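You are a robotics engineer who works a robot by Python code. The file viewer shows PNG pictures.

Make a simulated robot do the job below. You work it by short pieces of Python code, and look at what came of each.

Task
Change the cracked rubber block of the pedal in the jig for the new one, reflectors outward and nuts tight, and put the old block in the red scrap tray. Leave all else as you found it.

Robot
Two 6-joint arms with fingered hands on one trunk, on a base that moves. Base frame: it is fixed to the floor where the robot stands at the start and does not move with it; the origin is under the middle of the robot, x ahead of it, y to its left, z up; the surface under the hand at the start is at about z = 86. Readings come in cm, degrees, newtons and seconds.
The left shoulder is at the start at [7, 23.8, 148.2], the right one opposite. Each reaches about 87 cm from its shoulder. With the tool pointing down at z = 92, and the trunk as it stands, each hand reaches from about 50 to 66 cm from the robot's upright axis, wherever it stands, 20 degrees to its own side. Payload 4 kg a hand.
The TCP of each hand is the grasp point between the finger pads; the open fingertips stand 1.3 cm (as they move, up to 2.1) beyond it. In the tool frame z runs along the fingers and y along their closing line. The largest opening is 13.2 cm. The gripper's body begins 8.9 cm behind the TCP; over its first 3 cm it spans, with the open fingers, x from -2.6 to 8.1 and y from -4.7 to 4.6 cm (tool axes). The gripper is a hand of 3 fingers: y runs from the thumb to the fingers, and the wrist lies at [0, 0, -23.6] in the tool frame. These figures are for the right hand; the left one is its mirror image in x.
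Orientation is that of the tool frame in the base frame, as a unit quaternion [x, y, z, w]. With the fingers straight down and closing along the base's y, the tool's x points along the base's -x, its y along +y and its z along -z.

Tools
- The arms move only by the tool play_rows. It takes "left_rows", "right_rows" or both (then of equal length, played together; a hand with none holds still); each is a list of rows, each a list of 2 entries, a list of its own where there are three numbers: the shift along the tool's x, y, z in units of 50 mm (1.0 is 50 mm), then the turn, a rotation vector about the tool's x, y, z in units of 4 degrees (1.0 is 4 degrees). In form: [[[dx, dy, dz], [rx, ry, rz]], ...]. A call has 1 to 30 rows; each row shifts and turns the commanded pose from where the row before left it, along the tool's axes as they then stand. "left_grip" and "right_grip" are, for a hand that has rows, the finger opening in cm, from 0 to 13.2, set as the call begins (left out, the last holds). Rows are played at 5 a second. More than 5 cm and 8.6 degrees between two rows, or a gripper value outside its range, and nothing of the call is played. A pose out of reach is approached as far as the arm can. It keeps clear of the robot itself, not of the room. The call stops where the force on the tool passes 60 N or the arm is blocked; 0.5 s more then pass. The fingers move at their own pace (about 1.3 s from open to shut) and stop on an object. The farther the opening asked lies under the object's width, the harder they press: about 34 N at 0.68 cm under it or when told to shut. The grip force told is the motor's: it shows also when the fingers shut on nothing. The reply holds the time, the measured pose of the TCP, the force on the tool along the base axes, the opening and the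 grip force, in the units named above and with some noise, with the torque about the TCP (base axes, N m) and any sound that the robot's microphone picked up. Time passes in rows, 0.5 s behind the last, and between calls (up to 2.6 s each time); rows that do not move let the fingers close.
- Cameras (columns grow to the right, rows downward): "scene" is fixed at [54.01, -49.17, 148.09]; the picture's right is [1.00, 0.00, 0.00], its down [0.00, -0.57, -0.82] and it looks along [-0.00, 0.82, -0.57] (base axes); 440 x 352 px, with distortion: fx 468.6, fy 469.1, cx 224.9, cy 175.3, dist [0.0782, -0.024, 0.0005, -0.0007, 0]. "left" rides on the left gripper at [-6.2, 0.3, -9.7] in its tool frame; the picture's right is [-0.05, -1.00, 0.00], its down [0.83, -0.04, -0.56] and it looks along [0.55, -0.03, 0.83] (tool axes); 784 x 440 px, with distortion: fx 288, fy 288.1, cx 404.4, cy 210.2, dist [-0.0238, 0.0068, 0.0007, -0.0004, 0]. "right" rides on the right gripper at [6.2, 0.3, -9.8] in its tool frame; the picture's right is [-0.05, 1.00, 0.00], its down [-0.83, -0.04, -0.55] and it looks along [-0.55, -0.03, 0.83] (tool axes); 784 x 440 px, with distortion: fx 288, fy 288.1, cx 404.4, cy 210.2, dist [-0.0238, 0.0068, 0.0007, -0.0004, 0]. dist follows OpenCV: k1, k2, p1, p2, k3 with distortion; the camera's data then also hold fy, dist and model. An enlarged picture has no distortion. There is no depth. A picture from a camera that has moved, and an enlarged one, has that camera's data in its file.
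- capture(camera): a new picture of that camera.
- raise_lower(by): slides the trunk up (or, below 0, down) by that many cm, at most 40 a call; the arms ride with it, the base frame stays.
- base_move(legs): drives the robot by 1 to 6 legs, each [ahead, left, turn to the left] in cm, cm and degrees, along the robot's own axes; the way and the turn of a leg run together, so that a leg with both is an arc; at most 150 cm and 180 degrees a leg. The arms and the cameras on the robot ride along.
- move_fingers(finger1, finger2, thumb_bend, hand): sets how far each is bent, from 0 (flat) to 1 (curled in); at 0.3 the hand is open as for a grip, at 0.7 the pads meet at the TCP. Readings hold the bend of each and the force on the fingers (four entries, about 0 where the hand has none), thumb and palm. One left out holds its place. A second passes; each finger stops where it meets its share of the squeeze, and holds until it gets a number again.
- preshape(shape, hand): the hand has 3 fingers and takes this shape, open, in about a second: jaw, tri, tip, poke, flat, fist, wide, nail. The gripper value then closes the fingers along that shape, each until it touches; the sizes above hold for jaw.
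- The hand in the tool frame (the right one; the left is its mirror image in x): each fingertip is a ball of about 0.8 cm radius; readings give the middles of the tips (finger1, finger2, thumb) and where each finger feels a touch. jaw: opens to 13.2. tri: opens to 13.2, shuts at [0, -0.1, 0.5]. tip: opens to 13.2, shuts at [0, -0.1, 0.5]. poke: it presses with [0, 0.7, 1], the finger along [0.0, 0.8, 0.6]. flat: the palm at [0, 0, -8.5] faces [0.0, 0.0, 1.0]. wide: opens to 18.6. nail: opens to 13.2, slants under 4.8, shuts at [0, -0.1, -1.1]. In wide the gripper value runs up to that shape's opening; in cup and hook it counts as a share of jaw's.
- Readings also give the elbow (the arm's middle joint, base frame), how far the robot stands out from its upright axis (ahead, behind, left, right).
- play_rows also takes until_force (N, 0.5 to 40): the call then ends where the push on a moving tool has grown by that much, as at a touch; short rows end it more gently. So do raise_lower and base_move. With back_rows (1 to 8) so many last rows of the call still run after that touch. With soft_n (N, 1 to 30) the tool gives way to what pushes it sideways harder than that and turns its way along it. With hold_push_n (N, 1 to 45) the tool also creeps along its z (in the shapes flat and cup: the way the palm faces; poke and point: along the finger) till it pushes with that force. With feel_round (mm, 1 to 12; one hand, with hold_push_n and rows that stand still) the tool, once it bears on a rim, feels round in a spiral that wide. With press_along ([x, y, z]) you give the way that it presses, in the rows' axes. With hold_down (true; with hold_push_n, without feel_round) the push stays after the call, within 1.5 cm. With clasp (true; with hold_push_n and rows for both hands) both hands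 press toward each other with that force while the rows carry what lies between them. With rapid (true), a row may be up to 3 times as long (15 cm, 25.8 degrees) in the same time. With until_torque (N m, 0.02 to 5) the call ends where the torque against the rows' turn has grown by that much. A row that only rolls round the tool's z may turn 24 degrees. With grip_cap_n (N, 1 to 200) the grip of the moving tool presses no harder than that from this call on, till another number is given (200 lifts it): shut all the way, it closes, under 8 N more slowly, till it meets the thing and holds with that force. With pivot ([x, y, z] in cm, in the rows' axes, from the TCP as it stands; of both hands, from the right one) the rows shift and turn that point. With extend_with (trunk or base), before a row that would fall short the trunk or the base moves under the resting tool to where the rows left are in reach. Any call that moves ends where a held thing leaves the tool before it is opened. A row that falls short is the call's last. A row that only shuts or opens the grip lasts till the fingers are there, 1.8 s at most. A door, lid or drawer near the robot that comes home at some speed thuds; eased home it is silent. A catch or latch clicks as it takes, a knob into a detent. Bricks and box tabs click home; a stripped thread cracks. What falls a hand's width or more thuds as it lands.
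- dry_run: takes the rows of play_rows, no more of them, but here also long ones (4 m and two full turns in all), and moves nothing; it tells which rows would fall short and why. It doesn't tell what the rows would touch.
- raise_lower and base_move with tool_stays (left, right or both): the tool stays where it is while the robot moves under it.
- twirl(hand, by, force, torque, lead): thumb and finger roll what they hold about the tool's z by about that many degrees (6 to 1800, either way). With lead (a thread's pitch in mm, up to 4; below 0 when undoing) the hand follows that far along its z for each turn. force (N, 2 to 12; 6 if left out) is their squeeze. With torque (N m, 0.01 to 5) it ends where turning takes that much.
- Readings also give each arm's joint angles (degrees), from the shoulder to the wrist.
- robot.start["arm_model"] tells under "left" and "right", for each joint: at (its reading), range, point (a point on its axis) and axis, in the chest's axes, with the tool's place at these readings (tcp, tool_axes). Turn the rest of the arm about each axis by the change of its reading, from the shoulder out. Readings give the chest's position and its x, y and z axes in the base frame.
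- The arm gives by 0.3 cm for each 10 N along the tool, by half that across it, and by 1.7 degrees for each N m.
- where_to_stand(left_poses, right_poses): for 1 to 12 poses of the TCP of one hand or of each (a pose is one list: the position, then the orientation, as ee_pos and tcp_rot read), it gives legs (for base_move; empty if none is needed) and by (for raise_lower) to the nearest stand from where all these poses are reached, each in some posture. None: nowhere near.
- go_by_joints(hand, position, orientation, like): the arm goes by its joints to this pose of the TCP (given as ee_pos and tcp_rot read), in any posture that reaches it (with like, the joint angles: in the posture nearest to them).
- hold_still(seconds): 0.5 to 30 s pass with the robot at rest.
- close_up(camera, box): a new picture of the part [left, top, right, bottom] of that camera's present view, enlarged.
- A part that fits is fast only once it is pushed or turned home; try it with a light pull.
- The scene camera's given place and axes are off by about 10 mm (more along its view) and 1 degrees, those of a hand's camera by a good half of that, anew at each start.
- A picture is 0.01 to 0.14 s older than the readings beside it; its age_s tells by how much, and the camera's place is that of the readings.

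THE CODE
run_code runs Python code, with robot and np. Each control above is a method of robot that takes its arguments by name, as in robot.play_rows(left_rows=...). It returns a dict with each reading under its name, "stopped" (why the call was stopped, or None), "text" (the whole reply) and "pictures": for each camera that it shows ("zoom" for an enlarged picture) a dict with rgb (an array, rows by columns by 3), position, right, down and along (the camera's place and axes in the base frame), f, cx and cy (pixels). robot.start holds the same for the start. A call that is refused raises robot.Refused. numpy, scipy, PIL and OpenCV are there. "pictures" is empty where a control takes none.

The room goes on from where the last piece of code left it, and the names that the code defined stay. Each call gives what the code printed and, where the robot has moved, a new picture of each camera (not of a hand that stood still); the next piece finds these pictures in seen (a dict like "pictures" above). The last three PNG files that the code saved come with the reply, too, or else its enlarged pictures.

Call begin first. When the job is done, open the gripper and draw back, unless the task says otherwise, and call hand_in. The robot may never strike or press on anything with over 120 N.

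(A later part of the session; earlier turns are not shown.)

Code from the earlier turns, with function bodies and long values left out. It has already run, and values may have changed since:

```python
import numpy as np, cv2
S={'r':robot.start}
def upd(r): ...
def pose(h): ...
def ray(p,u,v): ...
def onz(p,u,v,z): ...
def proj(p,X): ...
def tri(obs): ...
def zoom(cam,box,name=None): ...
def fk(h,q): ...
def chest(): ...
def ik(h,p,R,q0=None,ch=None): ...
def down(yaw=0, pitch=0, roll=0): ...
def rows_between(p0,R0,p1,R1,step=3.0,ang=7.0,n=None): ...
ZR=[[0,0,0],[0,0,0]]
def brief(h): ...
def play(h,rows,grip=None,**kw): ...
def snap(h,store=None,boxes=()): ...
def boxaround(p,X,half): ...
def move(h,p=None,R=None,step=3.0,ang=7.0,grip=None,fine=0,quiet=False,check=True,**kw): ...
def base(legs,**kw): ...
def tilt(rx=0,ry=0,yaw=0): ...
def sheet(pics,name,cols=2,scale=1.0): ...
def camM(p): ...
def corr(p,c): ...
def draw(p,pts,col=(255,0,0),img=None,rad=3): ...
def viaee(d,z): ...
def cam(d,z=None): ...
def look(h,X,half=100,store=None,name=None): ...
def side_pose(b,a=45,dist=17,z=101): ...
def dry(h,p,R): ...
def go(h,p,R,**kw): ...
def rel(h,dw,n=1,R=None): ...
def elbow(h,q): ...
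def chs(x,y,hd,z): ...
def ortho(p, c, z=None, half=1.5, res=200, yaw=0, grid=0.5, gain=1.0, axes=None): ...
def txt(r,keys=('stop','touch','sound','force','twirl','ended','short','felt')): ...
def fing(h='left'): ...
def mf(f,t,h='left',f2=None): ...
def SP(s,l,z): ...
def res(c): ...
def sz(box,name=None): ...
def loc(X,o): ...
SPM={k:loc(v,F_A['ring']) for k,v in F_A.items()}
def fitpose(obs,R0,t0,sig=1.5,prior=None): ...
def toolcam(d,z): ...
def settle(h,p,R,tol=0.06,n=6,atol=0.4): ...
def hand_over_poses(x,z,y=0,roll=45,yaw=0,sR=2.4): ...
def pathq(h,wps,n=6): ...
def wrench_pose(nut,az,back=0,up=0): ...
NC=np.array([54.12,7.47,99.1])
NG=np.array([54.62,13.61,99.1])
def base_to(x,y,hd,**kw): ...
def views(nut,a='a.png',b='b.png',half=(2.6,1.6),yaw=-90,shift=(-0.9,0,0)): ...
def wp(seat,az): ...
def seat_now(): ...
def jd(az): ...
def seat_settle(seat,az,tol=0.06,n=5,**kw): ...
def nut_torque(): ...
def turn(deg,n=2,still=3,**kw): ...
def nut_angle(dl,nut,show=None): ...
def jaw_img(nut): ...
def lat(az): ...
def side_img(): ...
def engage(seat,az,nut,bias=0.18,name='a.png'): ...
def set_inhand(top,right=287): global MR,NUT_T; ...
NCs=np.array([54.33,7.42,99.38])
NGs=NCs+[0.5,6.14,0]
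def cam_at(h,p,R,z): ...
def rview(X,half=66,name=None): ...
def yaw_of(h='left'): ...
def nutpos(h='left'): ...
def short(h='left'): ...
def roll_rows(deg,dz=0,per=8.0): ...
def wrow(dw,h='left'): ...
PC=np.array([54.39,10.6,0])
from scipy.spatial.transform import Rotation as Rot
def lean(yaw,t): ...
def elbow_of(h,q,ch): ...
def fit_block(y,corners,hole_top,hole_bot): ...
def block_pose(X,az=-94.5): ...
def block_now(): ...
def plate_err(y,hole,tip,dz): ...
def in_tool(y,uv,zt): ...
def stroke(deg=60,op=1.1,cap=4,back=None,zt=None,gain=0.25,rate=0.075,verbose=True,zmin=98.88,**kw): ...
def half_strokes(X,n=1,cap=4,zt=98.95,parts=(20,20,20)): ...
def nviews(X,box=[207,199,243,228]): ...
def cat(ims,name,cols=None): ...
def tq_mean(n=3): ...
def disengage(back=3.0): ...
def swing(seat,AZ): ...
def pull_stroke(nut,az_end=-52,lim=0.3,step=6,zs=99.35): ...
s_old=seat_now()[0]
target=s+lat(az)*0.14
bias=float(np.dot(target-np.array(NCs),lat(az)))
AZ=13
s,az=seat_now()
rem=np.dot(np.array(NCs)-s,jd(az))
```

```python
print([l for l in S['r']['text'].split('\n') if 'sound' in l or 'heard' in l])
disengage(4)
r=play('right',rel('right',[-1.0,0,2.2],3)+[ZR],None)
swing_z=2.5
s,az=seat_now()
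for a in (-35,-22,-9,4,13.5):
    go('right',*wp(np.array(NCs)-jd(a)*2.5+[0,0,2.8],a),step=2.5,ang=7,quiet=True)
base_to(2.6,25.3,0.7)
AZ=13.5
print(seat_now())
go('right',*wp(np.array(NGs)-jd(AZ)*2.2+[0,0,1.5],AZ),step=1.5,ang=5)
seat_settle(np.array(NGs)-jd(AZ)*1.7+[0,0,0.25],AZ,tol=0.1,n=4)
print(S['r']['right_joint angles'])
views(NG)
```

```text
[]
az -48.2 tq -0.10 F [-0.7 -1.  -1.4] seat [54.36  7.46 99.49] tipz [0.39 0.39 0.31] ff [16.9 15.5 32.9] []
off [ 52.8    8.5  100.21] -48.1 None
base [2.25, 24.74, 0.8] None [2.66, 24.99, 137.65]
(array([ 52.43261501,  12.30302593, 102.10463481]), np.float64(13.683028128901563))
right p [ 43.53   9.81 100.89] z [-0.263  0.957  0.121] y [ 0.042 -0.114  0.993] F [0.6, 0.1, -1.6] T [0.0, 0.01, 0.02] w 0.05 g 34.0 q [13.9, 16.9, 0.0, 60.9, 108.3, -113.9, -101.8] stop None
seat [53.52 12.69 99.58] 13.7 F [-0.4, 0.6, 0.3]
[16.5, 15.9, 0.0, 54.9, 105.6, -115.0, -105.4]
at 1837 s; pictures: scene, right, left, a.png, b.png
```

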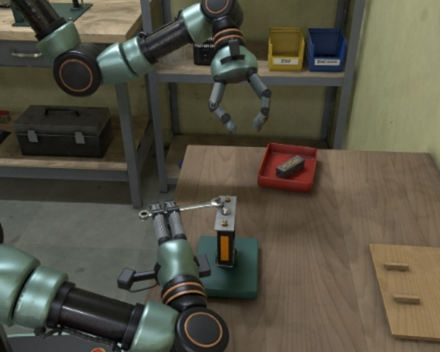

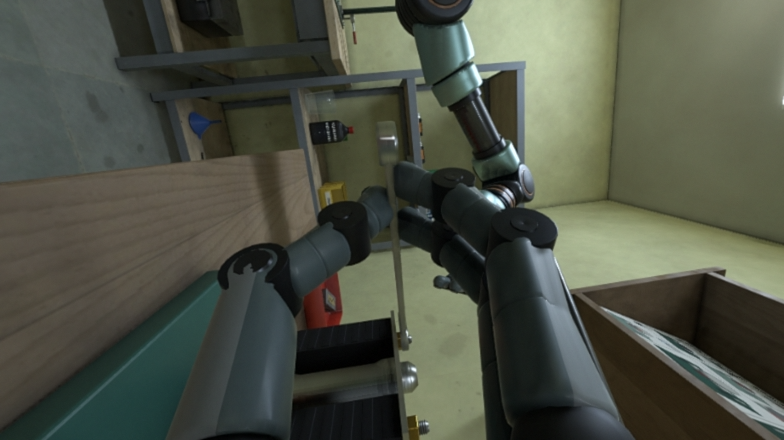

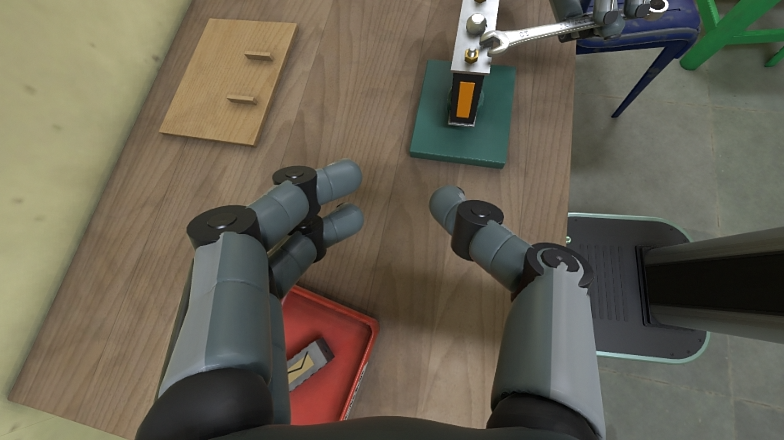

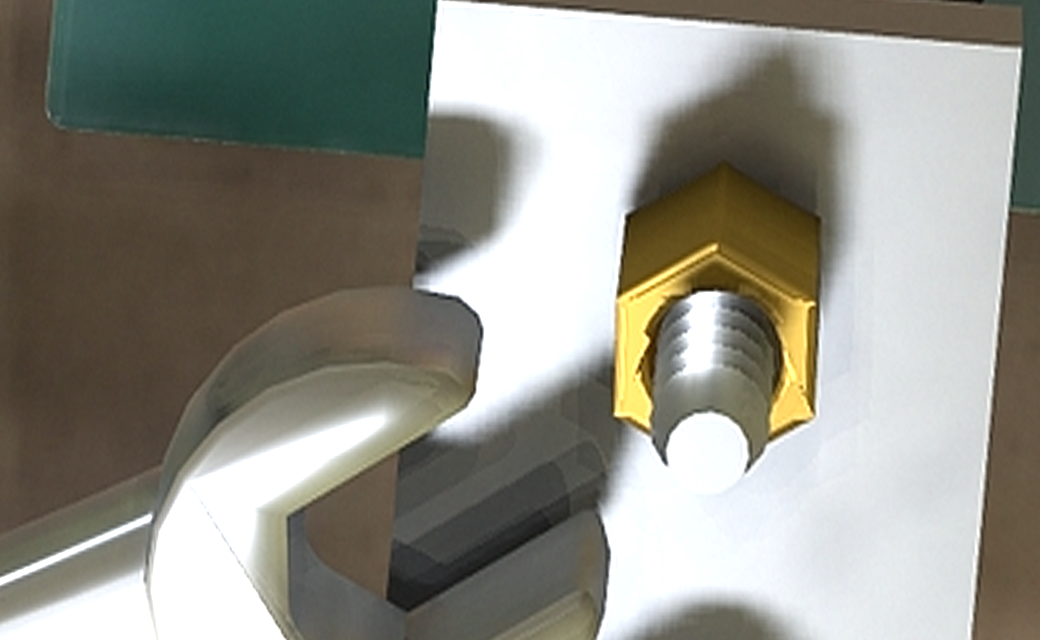

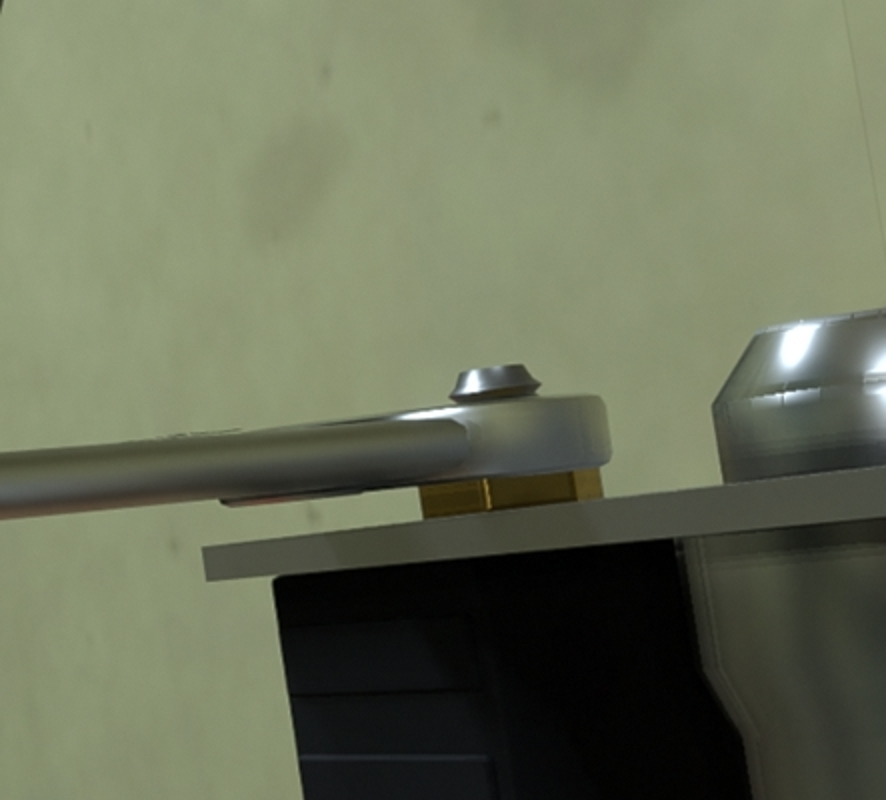

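```python
AZ=12
engage(np.array(NGs),AZ,NG,bias=-0.17,name='c.png')
s,az=seat_now(); rem=np.dot(np.array(NGs)-s,jd(az)); print(rem)
if rem<0.15:
    pull_stroke(NG,lim=0.35,az_end=-53)
    cat([jaw_img(NG),side_img()],'b.png')
```

```text
seat [53.52 12.69 99.58] 11.8 F [-0.3, 0.2, 0.5]
seat [53.48 12.53 99.43] 11.9 F [-0.5, -0.4, -0.7]
STOPPED stopped in row 8 (right hand): the force on the tool changed by as much as was asked; the commanded pose now lies on the row's line, as far along as the tool got
rem 1.05 lat -0.33
rem -0.15 lat -0.08
-0.15311879298589284
az 6.1 tq -0.18 F [-5.6 -2.5 -0.6] seat [54.91 13.6  99.29] tipz [0.47 0.39 0.31] ff [16.7 15.8 32.8] []
az 0.2 tq -0.21 F [-5.3 -1.7 -0.6] seat [54.89 13.56 99.4 ] tipz [0.47 0.39 0.31] ff [16.7 15.5 32.9] []
az -3.0 tq -0.20 F [-6.1 -1.7 -0.6] seat [54.89 13.45 99.37] tipz [0.47 0.39 0.31] ff [16.7 15.6 32.7] []
az -5.9 tq -0.20 F [-8.  -1.5 -0.2] seat [54.92 13.57 99.39] tipz [0.47 0.39 0.31] ff [16.3 16.1 32.7] []
az -9.2 tq -0.26 F [-3.1 -2.2 -0.1] seat [54.82 13.5  99.38] tipz [0.47 0.39 0.31] ff [16.3 16.4 32.7] []
az -12.0 tq -0.23 F [-4.9 -1.3 -1.2] seat [54.99 13.54 99.45] tipz [0.4  0.39 0.31] ff [16.8 15.4 33.2] []
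az -15.0 tq -0.21 F [-5.  -0.7 -0.6] seat [54.76 13.73 99.33] tipz [0.41 0.39 0.31] ff [16.6 15.8 33. ] []
az -17.9 tq -0.23 F [-5.7 -0.8  0.1] seat [54.97 13.74 99.38] tipz [0.41 0.39 0.31] ff [16.2 16.4 32.7] []
az -21.1 tq -0.23 F [-6.7 -0.3 -0.4] seat [54.93 13.75 99.39] tipz [0.41 0.39 0.31] ff [16.3 16.3 32.8] []
az -24.0 tq -0.22 F [-7.2  0.3 -0.5] seat [54.96 13.8  99.39] tipz [0.4  0.39 0.31] ff [16.6 16.1 33.1] []
az -27.2 tq -0.25 F [-6.7  0.2  0. ] seat [54.92 13.6  99.3 ] tipz [0.41 0.39 0.31] ff [16.  16.7 32.8] []
az -30.0 tq -0.23 F [-6.   0.2 -0.2] seat [54.94 13.63 99.47] tipz [0.41 0.39 0.31] ff [16.4 16.3 32.9] []
az -32.8 tq -0.27 F [-5.5 -0.1 -0.4] seat [54.86 13.57 99.39] tipz [0.41 0.39 0.31] ff [16.  16.6 33. ] []
az -35.9 tq -0.21 F [-4.6  0.2 -0.6] seat [54.97 13.56 99.41] tipz [0.36 0.39 0.31] ff [16.5 15.9 33. ] []
az -38.9 tq -0.26 F [-4.6 -0.1 -0.2] seat [54.98 13.48 99.23] tipz [0.43 0.39 0.35] ff [16.1 16.7 33. ] []
az -42.0 tq -0.28 F [-4.2 -0.3  0. ] seat [54.96 13.73 99.32] tipz [0.43 0.39 0.35] ff [16.1 16.7 33.1] []
az -44.8 tq -0.30 F [-4.2 -0.3 -0.2] seat [55.07 13.64 99.34] tipz [0.43 0.39 0.35] ff [16.2 16.7 33.1] []
az -48.0 tq -0.27 F [-5.   0.9 -0.2] seat [55.08 13.62 99.32] tipz [0.43 0.39 0.35] ff [16.3 16.3 33.3] []
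az -51.0 tq -0.33 F [-5.1  0.8 -0.1] seat [54.98 13.63 99.42] tipz [0.33 0.39 0.35] ff [16.3 16.8 32.9] []
az -52.9 tq -0.26 F [-3.4 -0.9 -0.6] seat [55.01 13.58 99.28] tipz [0.33 0.39 0.35] ff [16.2 16.9 33.1] []
at 1883 s; pictures: scene, right, c.png, b.png
```

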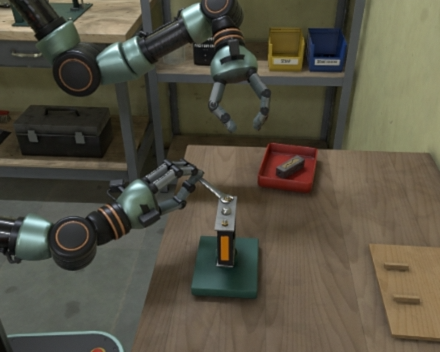

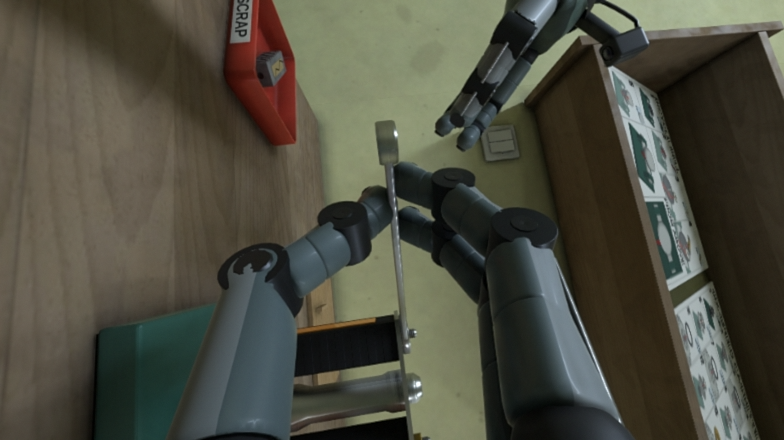

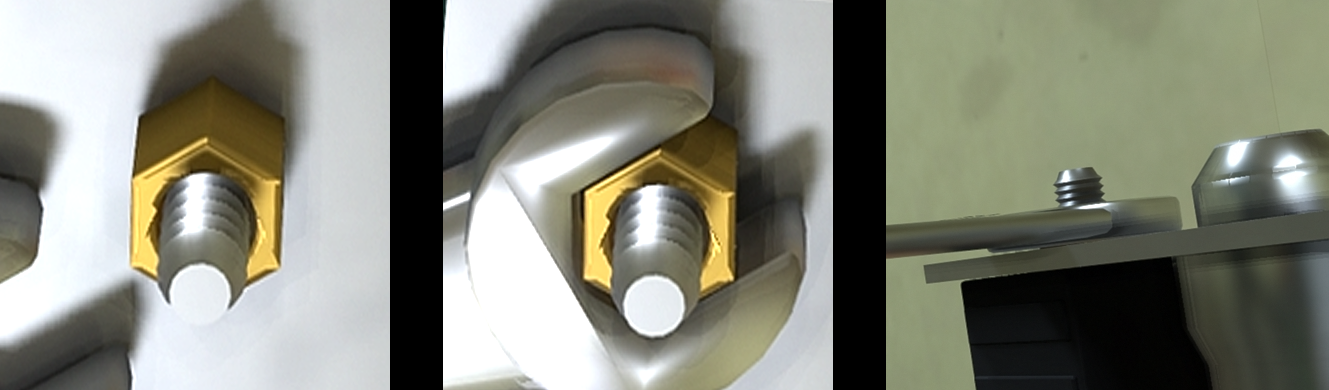

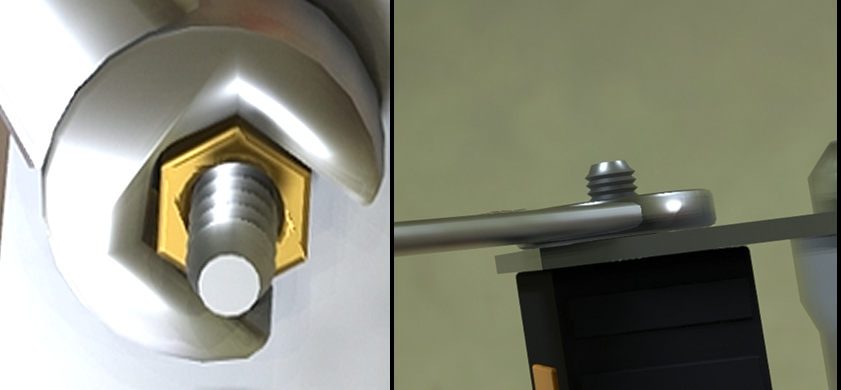

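```python
disengage(5)
AZ=12
swing(NGs,AZ)
seat_settle(np.array(NGs)-jd(AZ)*1.7+[0,0,0.25],AZ,tol=0.1,n=4)
views(NG)
```

```text
az -48.3 tq 0.01 F [-2.1  1.8  0. ] seat [55.13 13.84 99.33] tipz [0.42 0.39 0.35] ff [15.8 16.7 32.6] []
off [53.56 14.69 99.95] -47.8 None
seat [53.33 12.77 99.72] 12.0 F [0.5, 0.6, -0.6]
at 1895 s; pictures: scene, right, a.png, b.png
```

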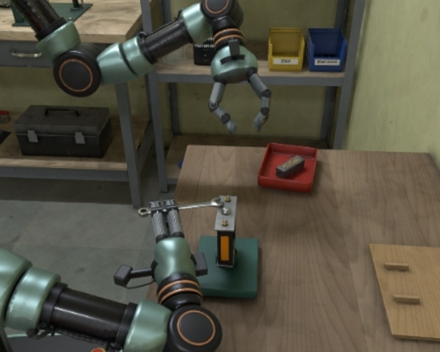

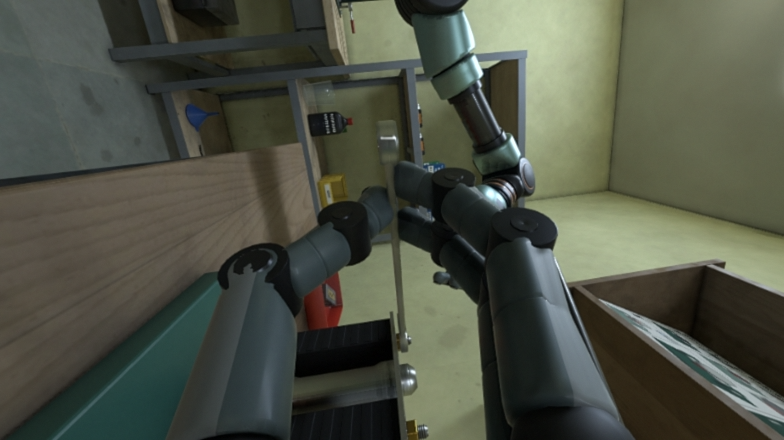

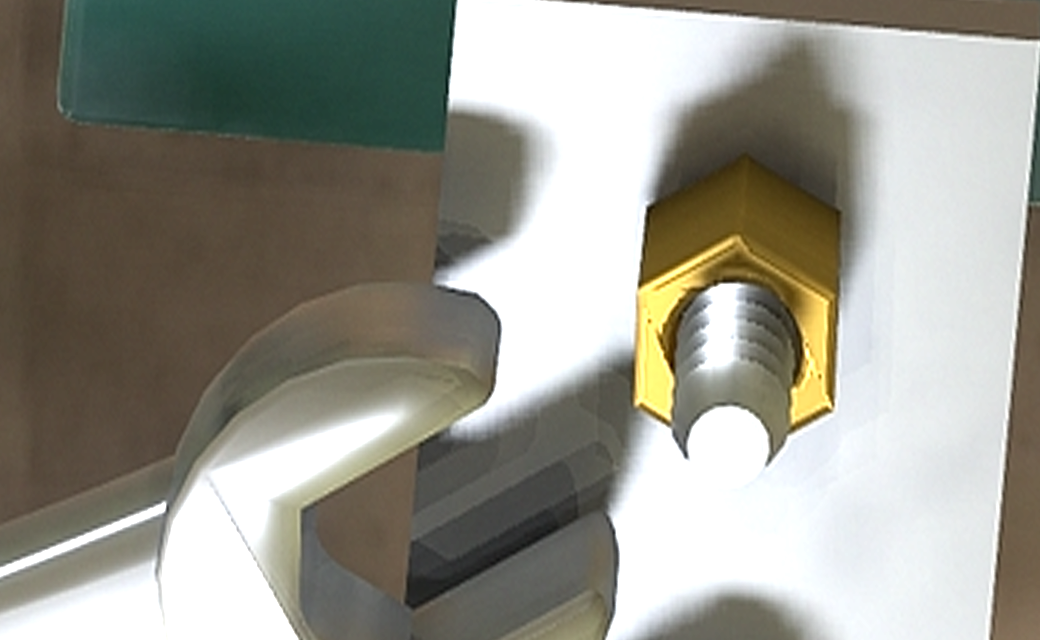

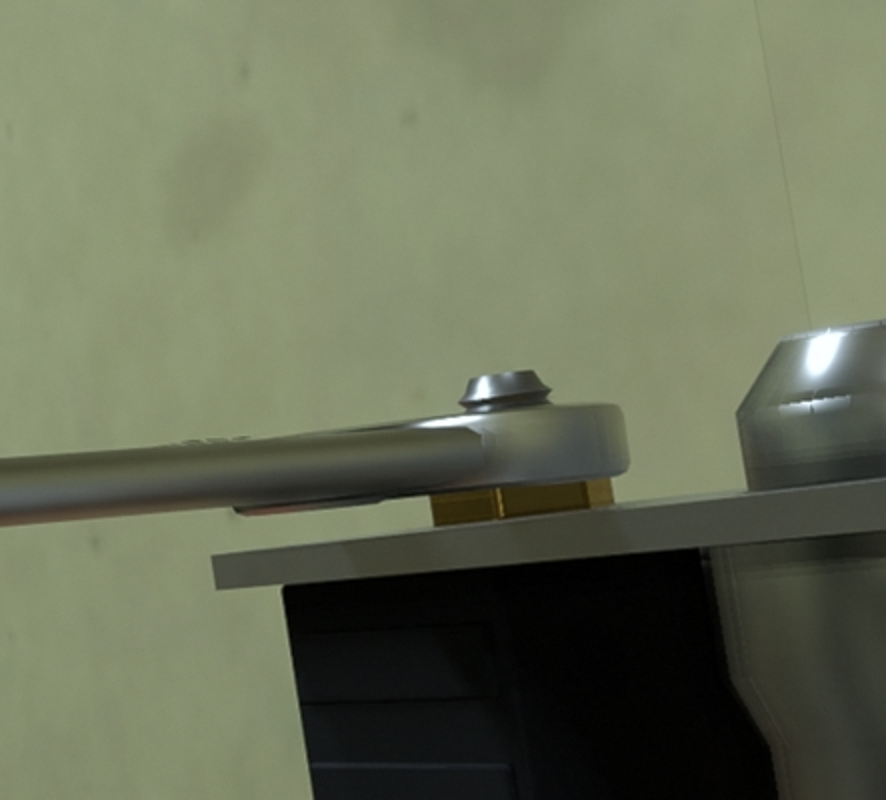

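```python
set_inhand(202,311)
s,az=seat_now(); print(s,az)
bias=float(np.dot(s-np.array(NGs),lat(az)))+0.02; print('bias',bias)
AZ=az
engage(np.array(NGs),AZ,NG,bias=bias,name='c.png')
s,az=seat_now(); rem=np.dot(np.array(NGs)-s,jd(az)); print(rem)
if rem<0.2:
    pull_stroke(NG,lim=0.42,az_end=-50,step=6)
    print(tq_mean(2))
    cat([jaw_img(NG),side_img()],'b.png')
```

```text
pitch 0.3 yaw 2.6 [-9.69  0.01  0.06]
[53.35102349 12.62252153 99.64272988] 11.114160567832922
bias -0.1707916320106834
seat [53.49 12.75 99.67] 10.9 F [0.1, -0.4, 0.3]
seat [53.45 12.72 99.31] 10.9 F [0.1, -0.7, -0.6]
rem -0.17 lat -0.15
-0.1681474803079411
az 5.2 tq -0.19 F [-3.2 -2.2 -0.4] seat [55.   13.43 99.56] tipz [0.38 0.41 0.34] ff [16.  15.3 31.9] []
az -0.7 tq -0.28 F [-5.5 -2.9 -0.4] seat [55.   13.33 99.47] tipz [0.38 0.41 0.34] ff [15.9 15.6 32. ] []
az -3.6 tq -0.28 F [-4.3 -2.6  0.4] seat [54.9  13.31 99.41] tipz [0.38 0.41 0.34] ff [15.1 16.9 31.6] []
az -6.9 tq -0.28 F [-5.9 -2.   0.1] seat [55.   13.27 99.37] tipz [0.38 0.41 0.34] ff [15.8 16.  31.9] []
az -9.7 tq -0.28 F [-6.1 -1.7 -0.2] seat [55.   13.4  99.37] tipz [0.38 0.41 0.34] ff [15.7 16.1 31.8] []
az -12.9 tq -0.36 F [-5.6 -2.5 -0.1] seat [54.86 13.37 99.47] tipz [0.38 0.41 0.34] ff [15.8 16.  31.9] []
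az -15.7 tq -0.32 F [-7.3 -1.5 -0.1] seat [55.05 13.34 99.41] tipz [0.38 0.41 0.34] ff [15.5 16.5 32. ] []
az -18.9 tq -0.29 F [-6.  -1.2 -0.1] seat [55.02 13.49 99.45] tipz [0.38 0.41 0.34] ff [15.7 16.1 32. ] []
az -21.9 tq -0.32 F [-5.7 -1.3  0. ] seat [54.94 13.43 99.56] tipz [0.38 0.41 0.34] ff [15.9 16.1 32.1] []
az -24.7 tq -0.36 F [-6.2 -1.3 -0.1] seat [54.96 13.53 99.46] tipz [0.38 0.41 0.34] ff [16.  16.2 32.2] []
az -27.8 tq -0.36 F [-6.7 -1.2 -0.1] seat [54.94 13.4  99.4 ] tipz [0.38 0.41 0.34] ff [16.  16.1 32.3] []
az -30.8 tq -0.37 F [-7.9  0.1  0. ] seat [54.95 13.48 99.31] tipz [0.38 0.41 0.34] ff [15.8 16.4 31.9] []
az -33.5 tq -0.31 F [-6.8  0.1 -0.4] seat [55.02 13.48 99.43] tipz [0.38 0.41 0.35] ff [16.1 16.  32.2] []
az -36.9 tq -0.44 F [-7.  -0.3 -0. ] seat [54.93 13.54 99.5 ] tipz [0.38 0.41 0.28] ff [16.1 16.2 32.3] []
[-0.36 -0.36]
at 1931 s; pictures: scene, right, c.png, b.png
```

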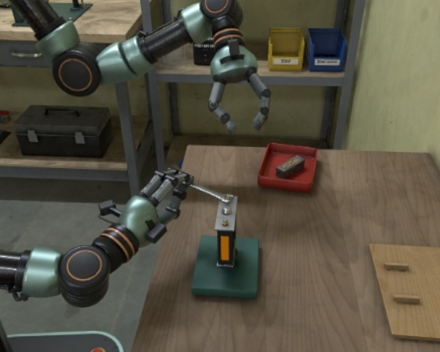

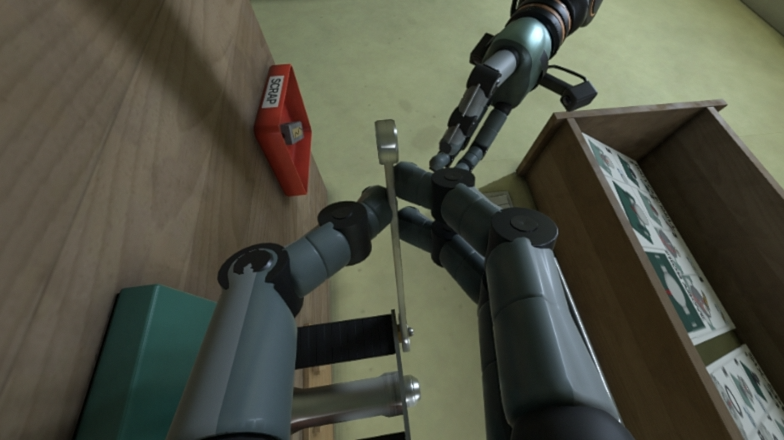

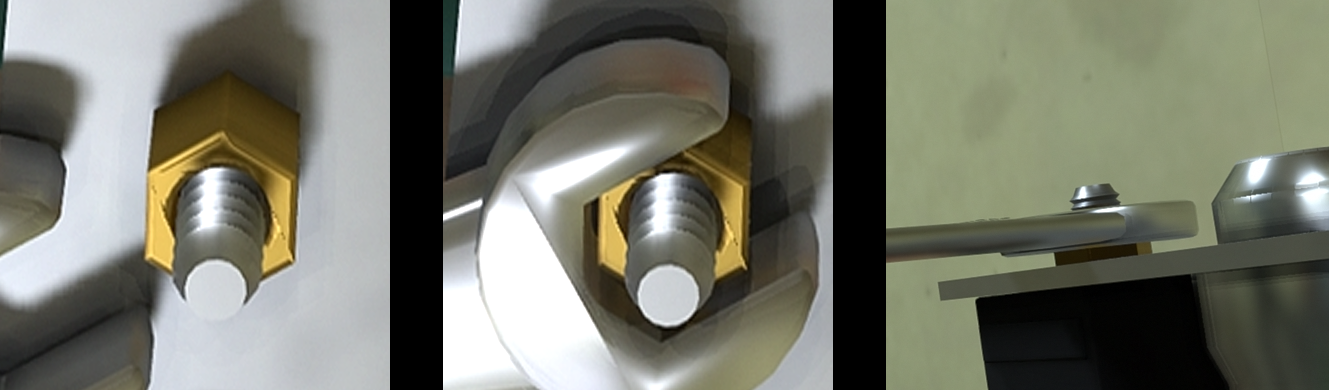

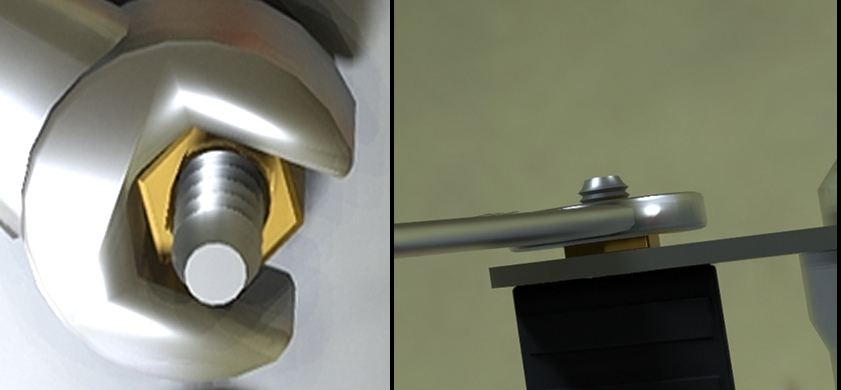

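```python
disengage(5)
r=play('right',rel('right',[-1.0,0,2.2],3)+[ZR],None)
for a in (-22,-9,4,12):
    go('right',*wp(np.array(NGs)-jd(a)*2.8+[0,0,2.8],a),step=2.5,ang=7,quiet=True)
base_to(2.0,18.7,0.7)
AZ=12
print(seat_now())
go('right',*wp(np.array(NCs)-jd(AZ)*2.2+[0,0,1.5],AZ),step=1.5,ang=5)
seat_settle(np.array(NCs)-jd(AZ)*1.7+[0,0,0.15],AZ,tol=0.1,n=4)
print(S['r']['right_joint angles'])
views(NC)
```

```text
az -31.8 tq -0.09 F [-4.   1.1 -0.4] seat [55.04 13.5  99.47] tipz [0.38 0.43 0.31] ff [15.5 15.6 31.3] []
off [ 53.5   14.01 100.15] -31.8 None
base [2.08, 18.79, 1.0] None [2.19, 18.86, 137.75]
(array([ 51.94968154,   6.37095683, 102.24168458]), np.float64(11.653234667899907))
right p [ 43.08   3.91 100.82] z [-0.253  0.959  0.131] y [ 0.042 -0.124  0.991] F [0.8, 0.3, -0.7] T [-0.01, 0.02, 0.0] w 0.03 g 34.3 q [13.1, 17.1, 0.0, 61.3, 109.1, -113.4, -102.2] stop None
seat [52.76  6.61 99.6 ] 12.2 F [-0.8, -0.1, -0.2]
[14.8, 16.2, 0.0, 57.2, 107.0, -114.1, -105.0]
at 1944 s; pictures: scene, right, left, a.png, b.png
```

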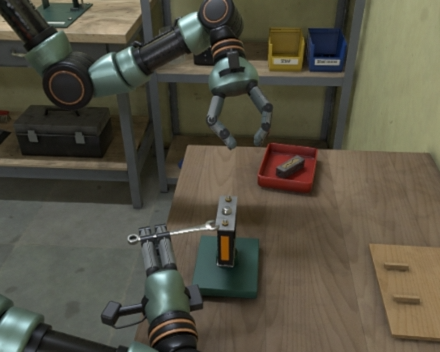

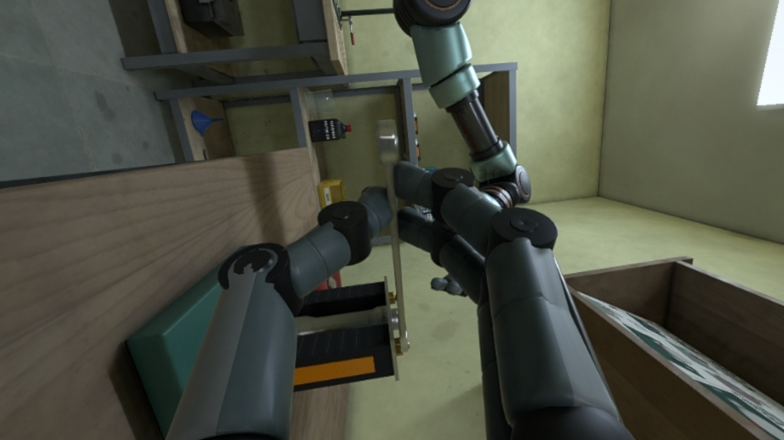

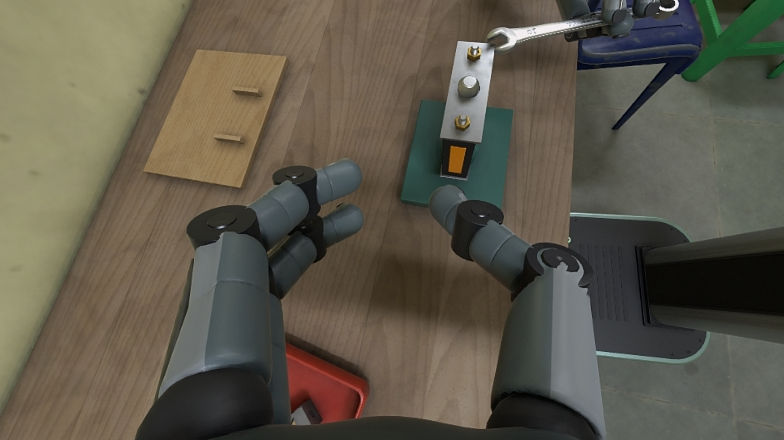

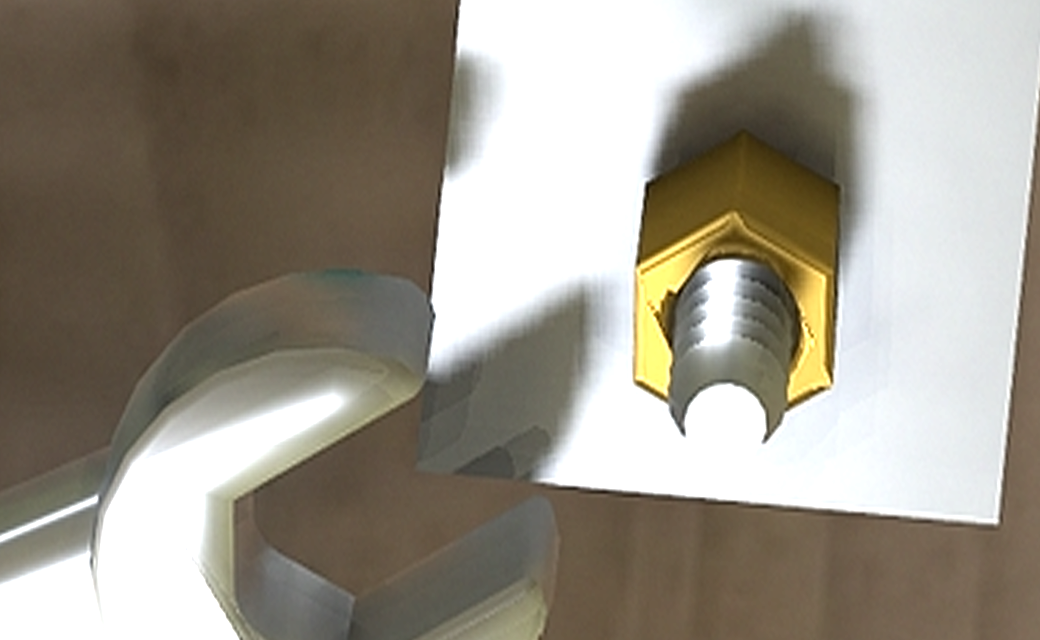

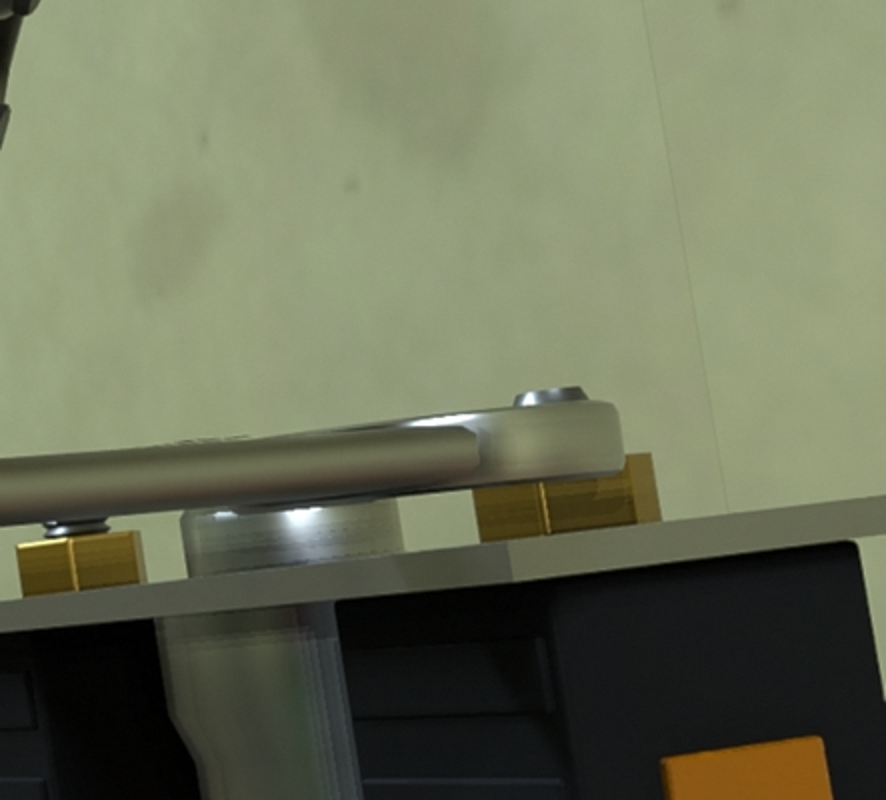

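```python
s,az=seat_now()
NC2=s+jd(az)*1.95-lat(az)*0.15; NC2[2]=99.3; print(NC2)
engage(NC2,az,NC,bias=0.0,name='c.png')
s,az=seat_now(); rem=np.dot(NC2-s,jd(az)); print(rem)
if rem<0.15:
    pull_stroke(NC,lim=0.45,az_end=az-15,step=3)
    print(tq_mean(2))
    cat([jaw_img(NC),side_img()],'b.png')
```

```text
[54.53791147  7.38138703 99.3       ]
seat [53.13  6.67 99.57] 12.1 F [-0.2, 0.3, -0.8]
seat [53.12  6.68 99.29] 12.2 F [0.5, -1.3, 0.8]
STOPPED stopped in row 17 (right hand): the force on the tool changed by as much as was asked; the commanded pose now lies on the row's line, as far along as the tool got
rem -0.06 lat 0.0
-0.05628240663530638
az 9.1 tq 0.01 F [-5.4 -1.1 -0.1] seat [54.58  7.31 99.33] tipz [0.38 0.35 0.31] ff [15.5 15.2 30.9] []
az 5.9 tq -0.21 F [-3.7 -2.3 -0.7] seat [54.52  7.21 99.39] tipz [0.38 0.35 0.27] ff [16.  15.2 31.9] []
az 2.9 tq -0.37 F [-2.5 -3.4 -0.2] seat [54.49  7.27 99.41] tipz [0.38 0.35 0.27] ff [15.9 15.6 32.1] []
az -0.0 tq -0.30 F [-2.  -3.  -0.9] seat [54.54  7.2  99.33] tipz [0.49 0.39 0.27] ff [16.6 14.8 32.1] []
az -2.6 tq -0.36 F [-3.6 -3.4 -0.5] seat [54.47  7.42 99.37] tipz [0.44 0.39 0.27] ff [16.4 15.  32.3] []
[-0.33 -0.34]
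at 1963 s; pictures: scene, right, c.png, b.png
```

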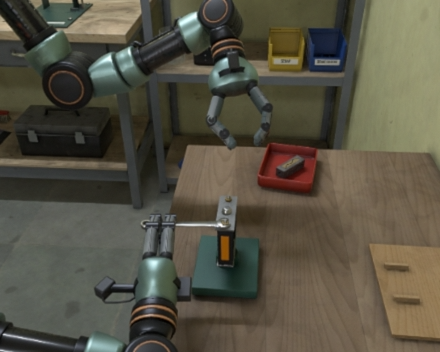

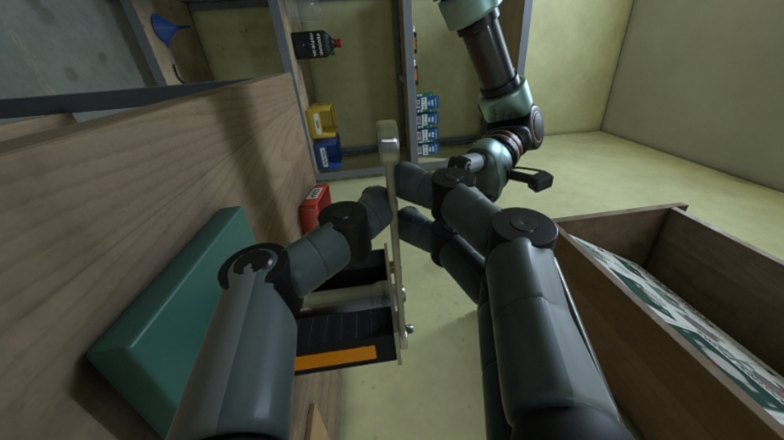

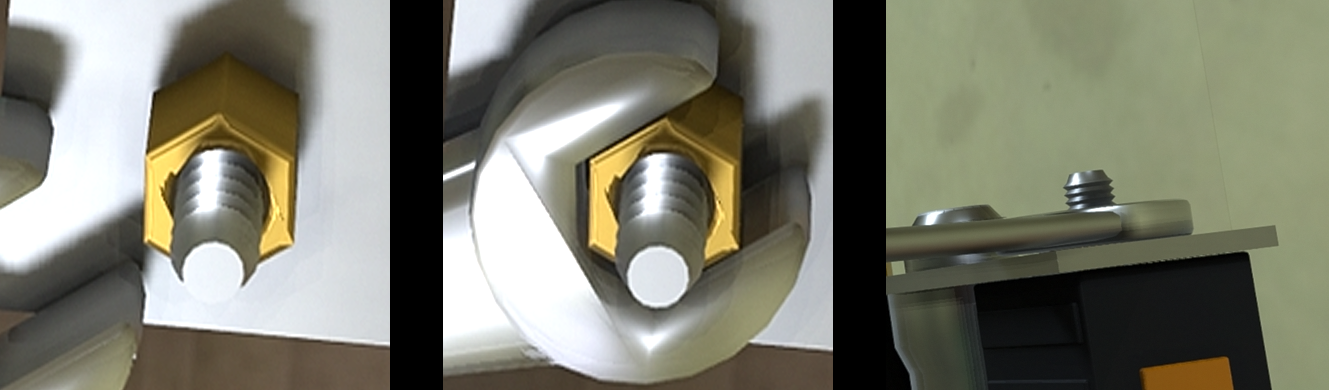

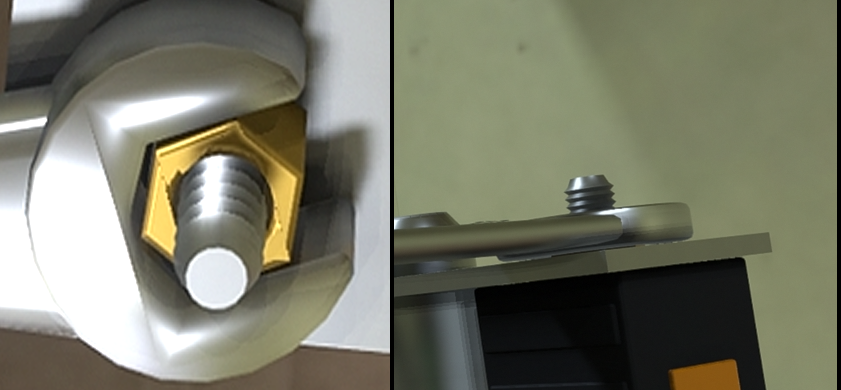

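```python
disengage(5)
r=play('right',rel('right',[-1.5,0,1.0],2)+[ZR],None)
yfin=look('left',PC+[0,0,97],90,name='b.png')
go('left',np.array([56,40,108.0]),lean(-20,35),step=2.5,ang=7)
def lay_pose(X,az=-96,phi=45):
    # X: point of the handle's centre line between the finger balls
    R=wp(NCs,az)[1]
    d=np.array([np.cos(np.radians(az)),np.sin(np.radians(az)),0])
    best=None
    for sg in (1,-1):
        R2=Rot.from_rotvec(d*np.radians(phi)*sg)*R
        if best is None or R2.apply([0,0,1])[2]<best.apply([0,0,1])[2]: best=R2
    return np.array(X)-best.apply([0,-0.1,0.38]),best
pl_,Rl_=lay_pose([84.5,11.7,88.4],-96,40)
print(pl_,Rl_.as_matrix().round(2))
for b in [(10,19,0),(10,14,0),(10,24,0),(9,14,8)]:
    for tz in (130,134,138):
        q,e=ik('right',pl_,Rl_,q0=[30,-5,0,40,30,-40,-40],ch=chs(*b,tz)); print(b,tz,np.round(q),round(e,2))
print(SPM if not hasattr(SPM,'shape') else SPM.round(2))
```

```text
az 2.3 tq -0.03 F [-2.  -0.4  0.2] seat [54.58  7.45 99.44] tipz [0.44 0.45 0.27] ff [15.9 15.2 31.7] []
off [ 52.85   6.8  100.15] 2.1 None
left p [ 55.98  40.08 107.8 ] z [ 0.539 -0.195 -0.819] y [ 0.336  0.942 -0.004] F [0.0, -0.3, -0.3] T [0.03, 0.01, 0.01] w 3.21 g 0.1 q [12.4, 4.5, 0.0, 122.3, 16.3, -100.6, 77.9] stop None
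[84.23560573 11.70953897 88.69052483] [[ 0.07  0.54  0.84]
 [ 1.   -0.07 -0.04]
 [ 0.03  0.84 -0.54]]
(10, 19, 0) 130 [ 27. -20.   0.  60. -37. -34.  26.] 0.0
(10, 19, 0) 134 [ 29. -19.   0.  50. -44. -28.  35.] 0.0
(10, 19, 0) 138 [ 34. -17.   0.  35. -59. -21.  54.] 0.0
(10, 14, 0) 130 [ 32. -23.   0.  50. -45. -32.  34.] 1.3
(10, 14, 0) 134 [ 34. -23.   0.  40. -59. -28.  50.] 0.0
(10, 14, 0) 138 [ 47. -21.   0.  11. -91. -23.  91.] 0.1
(10, 24, 0) 130 [ 26. -15.   0.  65. -27. -36.  18.] 0.0
(10, 24, 0) 134 [ 27. -14.   0.  56. -31. -29.  25.] 0.0
(10, 24, 0) 138 [ 30. -13.   0.  44. -41. -21.  37.] 0.0
(9, 14, 8) 130 [ 27. -18.   0.  62. -42. -38.  34.] 0.0
(9, 14, 8) 134 [ 29. -16.   0.  53. -48. -32.  44.] 0.0
(9, 14, 8) 138 [ 32. -15.   0.  39. -61. -26.  60.] 0.0
{'ring': array([0.  , 0.  , 0.41]), 'G': array([3.94702243, 0.02548886, 0.19      ]), 'E': array([7.0161365 , 0.03019142, 0.19      ]), 'zero': array([9.95413863e+00, 8.74680408e-17, 1.90000000e-01]), 'inL': array([11.98974398, -0.42040676,  0.24      ]), 'inR': array([11.69643701,  0.58119432,  0.24      ]), 'tipL': array([13.00379661, -0.24129012,  0.24      ]), 'tipR': array([12.64926709,  0.85231366,  0.24      ]), 'throat': array([11.58061749,  0.07415344,  0.24      ]), 'nut': array([12.14,  0.15,  0.  ])}
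at 1970 s; pictures: scene, right, left, b.png
```

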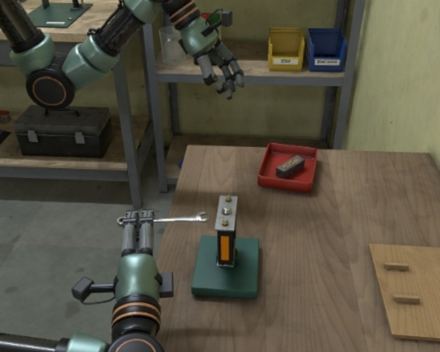

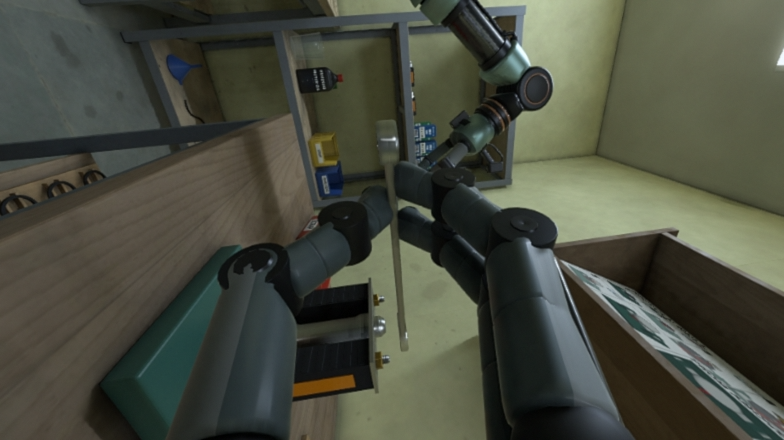

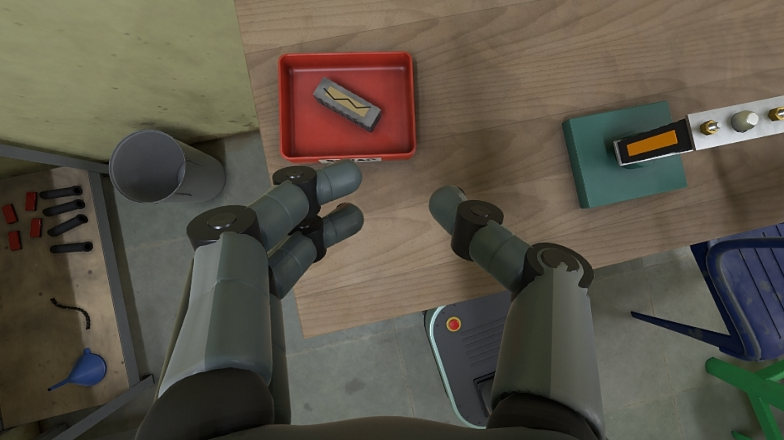

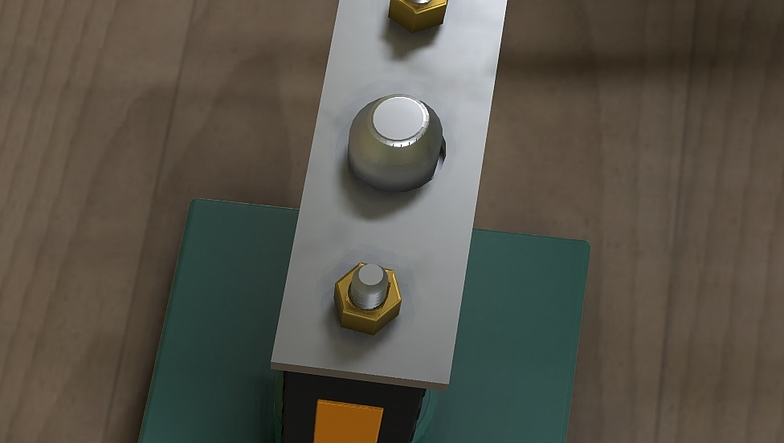

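```python
pl_,Rl_=lay_pose([84.5,11.7,88.4],-96,47)
print(pl_,Rl_.as_matrix().round(2))
for b in [(10,28,0),(9,24,8),(9,20,15),(8,16,22),(8,20,20)]:
    for tz in (133,138):
        out=[]
        for dz in (0,14):
            q,e=ik('right',pl_+[0,0,dz],Rl_,q0=[30,-5,0,40,0,-40,0],ch=chs(*b,tz)); out.append((np.round(q).astype(int).tolist(),round(e,2)))
        print(b,tz,out)
print(S['r']['stands out'], S['r']['robot x, y, heading'])
c=robot.capture(camera='left')['pictures']['left']
yl=snap('left'); pl=cam(yl)
print('bin',onz(pl,165,185,0),onz(pl,152,168,28),'shelf post',onz(pl,150,420,0), 'base corner',onz(pl,428,312,20))
```

```text
[84.27277446 11.70563238 88.72052586] [[ 0.08  0.64  0.77]
 [ 1.   -0.08 -0.04]
 [ 0.04  0.77 -0.64]]
(10, 28, 0) 133 [([29, -10, 0, 61, -17, -41, 14], 0.0), ([32, -12, 0, 81, -15, -63, 8], 0.0)]
(10, 28, 0) 138 [([31, -9, 0, 48, -20, -31, 19], 0.0), ([29, -11, 0, 76, -15, -56, 9], 0.0)]
(9, 24, 8) 133 [([25, -6, 0, 67, -19, -44, 21], 0.0), ([29, -7, 0, 86, -16, -66, 14], 0.0)]
(9, 24, 8) 138 [([27, -5, 0, 55, -23, -35, 27], 0.0), ([27, -7, 0, 81, -17, -59, 16], 0.0)]
(9, 20, 15) 133 [([22, -2, 0, 73, -21, -47, 28], 0.0), ([27, -3, 0, 91, -18, -70, 19], 0.0)]
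(9, 20, 15) 138 [([23, -2, 0, 62, -25, -39, 34], 0.0), ([24, -3, 0, 86, -18, -62, 22], 0.0)]
(8, 16, 22) 133 [([20, 1, 0, 75, -23, -50, 35], 0.0), ([25, 2, 0, 93, -18, -72, 26], 0.0)]
(8, 16, 22) 138 [([21, 1, 0, 64, -27, -42, 41], 0.0), ([22, 2, 0, 88, -19, -65, 28], 0.0)]
(8, 20, 20) 133 [([19, 4, 0, 76, -18, -49, 32], 0.0), ([25, 5, 0, 94, -13, -72, 24], 0.0)]
(8, 20, 20) 138 [([20, 4, 0, 66, -22, -41, 36], 0.0), ([22, 5, 0, 89, -14, -64, 26], 0.0)]
[57.5, 26.6, 31.3, 41.3] [2.09, 18.81, 1.0]
bin [9.76097665e+01 1.24656612e+02 1.42108547e-14] [ 94.25919023 107.46683284  28.        ] shelf post [ 8.75987292e+00  1.56466737e+02 -1.42108547e-14] base corner [21.5403695  37.88360399 20.        ]
at 1971 s; pictures: scene
```

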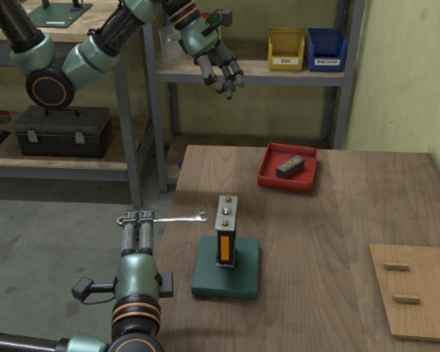

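```python
upd(robot.raise_lower(by=5)); print(S['r']['chest position'])
for X,az,ph in [((43,4,110),-10,0),((50,1,111),-35,10),((58,-1,111),-60,25),((66,-2,110),-85,40),((72,-3,108),-103,47)]:
    pp,RR=lay_pose(X,az,ph) if ph else (np.array(X,float),wp(NCs,az)[1])
    ok=go('right',pp,RR,step=2.5,ang=6)
    print('   elbow',S['r']['right_elbow'])
base_to(9,24,8)
print(brief('right'),S['r']['right_elbow']); print(brief('left'))
```

```text
[2.29, 19.03, 142.53]
right p [ 42.71   3.99 110.05] z [0.125 0.985 0.123] y [-0.012 -0.122  0.992] F [-0.5, 0.4, -1.1] T [0.0, 0.0, 0.01] w 0.06 g 33.6 q [-7.6, 25.7, 0.0, 90.9, 123.7, -82.7, -97.6] stop None
   elbow [8.69, -18.63, 113.48]
right p [ 49.98   0.7  110.88] z [ 0.541  0.84  -0.05 ] y [0.036 0.037 0.999] F [0.6, -0.1, -0.8] T [0.01, 0.03, -0.01] w 0.06 g 34.2 q [-14.3, 33.3, 0.0, 104.4, 120.1, -48.7, -89.7] stop None
   elbow [5.84, -22.46, 115.87]
right p [ 57.83  -1.14 111.41] z [ 0.8    0.516 -0.306] y [0.272 0.144 0.952] F [0.5, -0.5, -0.6] T [0.02, 0.01, 0.04] w 0.06 g 33.8 q [-9.1, 25.7, 0.0, 115.9, 59.7, -38.0, -32.7] stop None
   elbow [7.74, -18.77, 113.55]
right p [ 65.61  -1.87 110.35] z [ 0.829  0.12  -0.546] y [0.546 0.041 0.837] F [-0.4, -0.9, -0.5] T [0.01, -0.01, -0.01] w 0.06 g 33.7 q [7.5, 1.3, 0.0, 110.3, 8.2, -61.1, -5.0] stop None
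   elbow [16.31, -5.39, 111.1]
right p [ 71.85  -3.13 108.08] z [ 0.756 -0.133 -0.641] y [ 0.622 -0.157  0.767] F [-0.4, 0.5, -0.4] T [0.0, 0.01, -0.01] w 0.06 g 33.6 q [21.1, -6.7, 0.0, 91.4, -15.8, -63.0, 13.6] stop None
   elbow [23.49, -0.66, 114.15]
base [8.79, 24.42, 8.0] None [9.12, 24.61, 142.62]
right p [ 80.7   11.05 107.98] z [ 0.766 -0.037 -0.641] y [ 0.638 -0.076  0.766] F [0.2, 0.2, -0.7] T [0.0, -0.02, 0.02] w 0.06 g 34.0 q [21.1, -6.7, 0.0, 91.4, -15.8, -63.0, 13.6] stop None
None [32.33, 7.44, 113.88]
left p [ 59.47  51.94 112.81] z [ 0.559 -0.129 -0.819] y [ 0.22   0.976 -0.004] F [0.1, 0.1, 0.7] T [0.03, 0.01, -0.03] w 3.21 g 0.1 q [12.5, 4.5, 0.0, 122.6, 16.2, -101.0, 77.8] stop None
None
at 1983 s; pictures: scene, right, left
```

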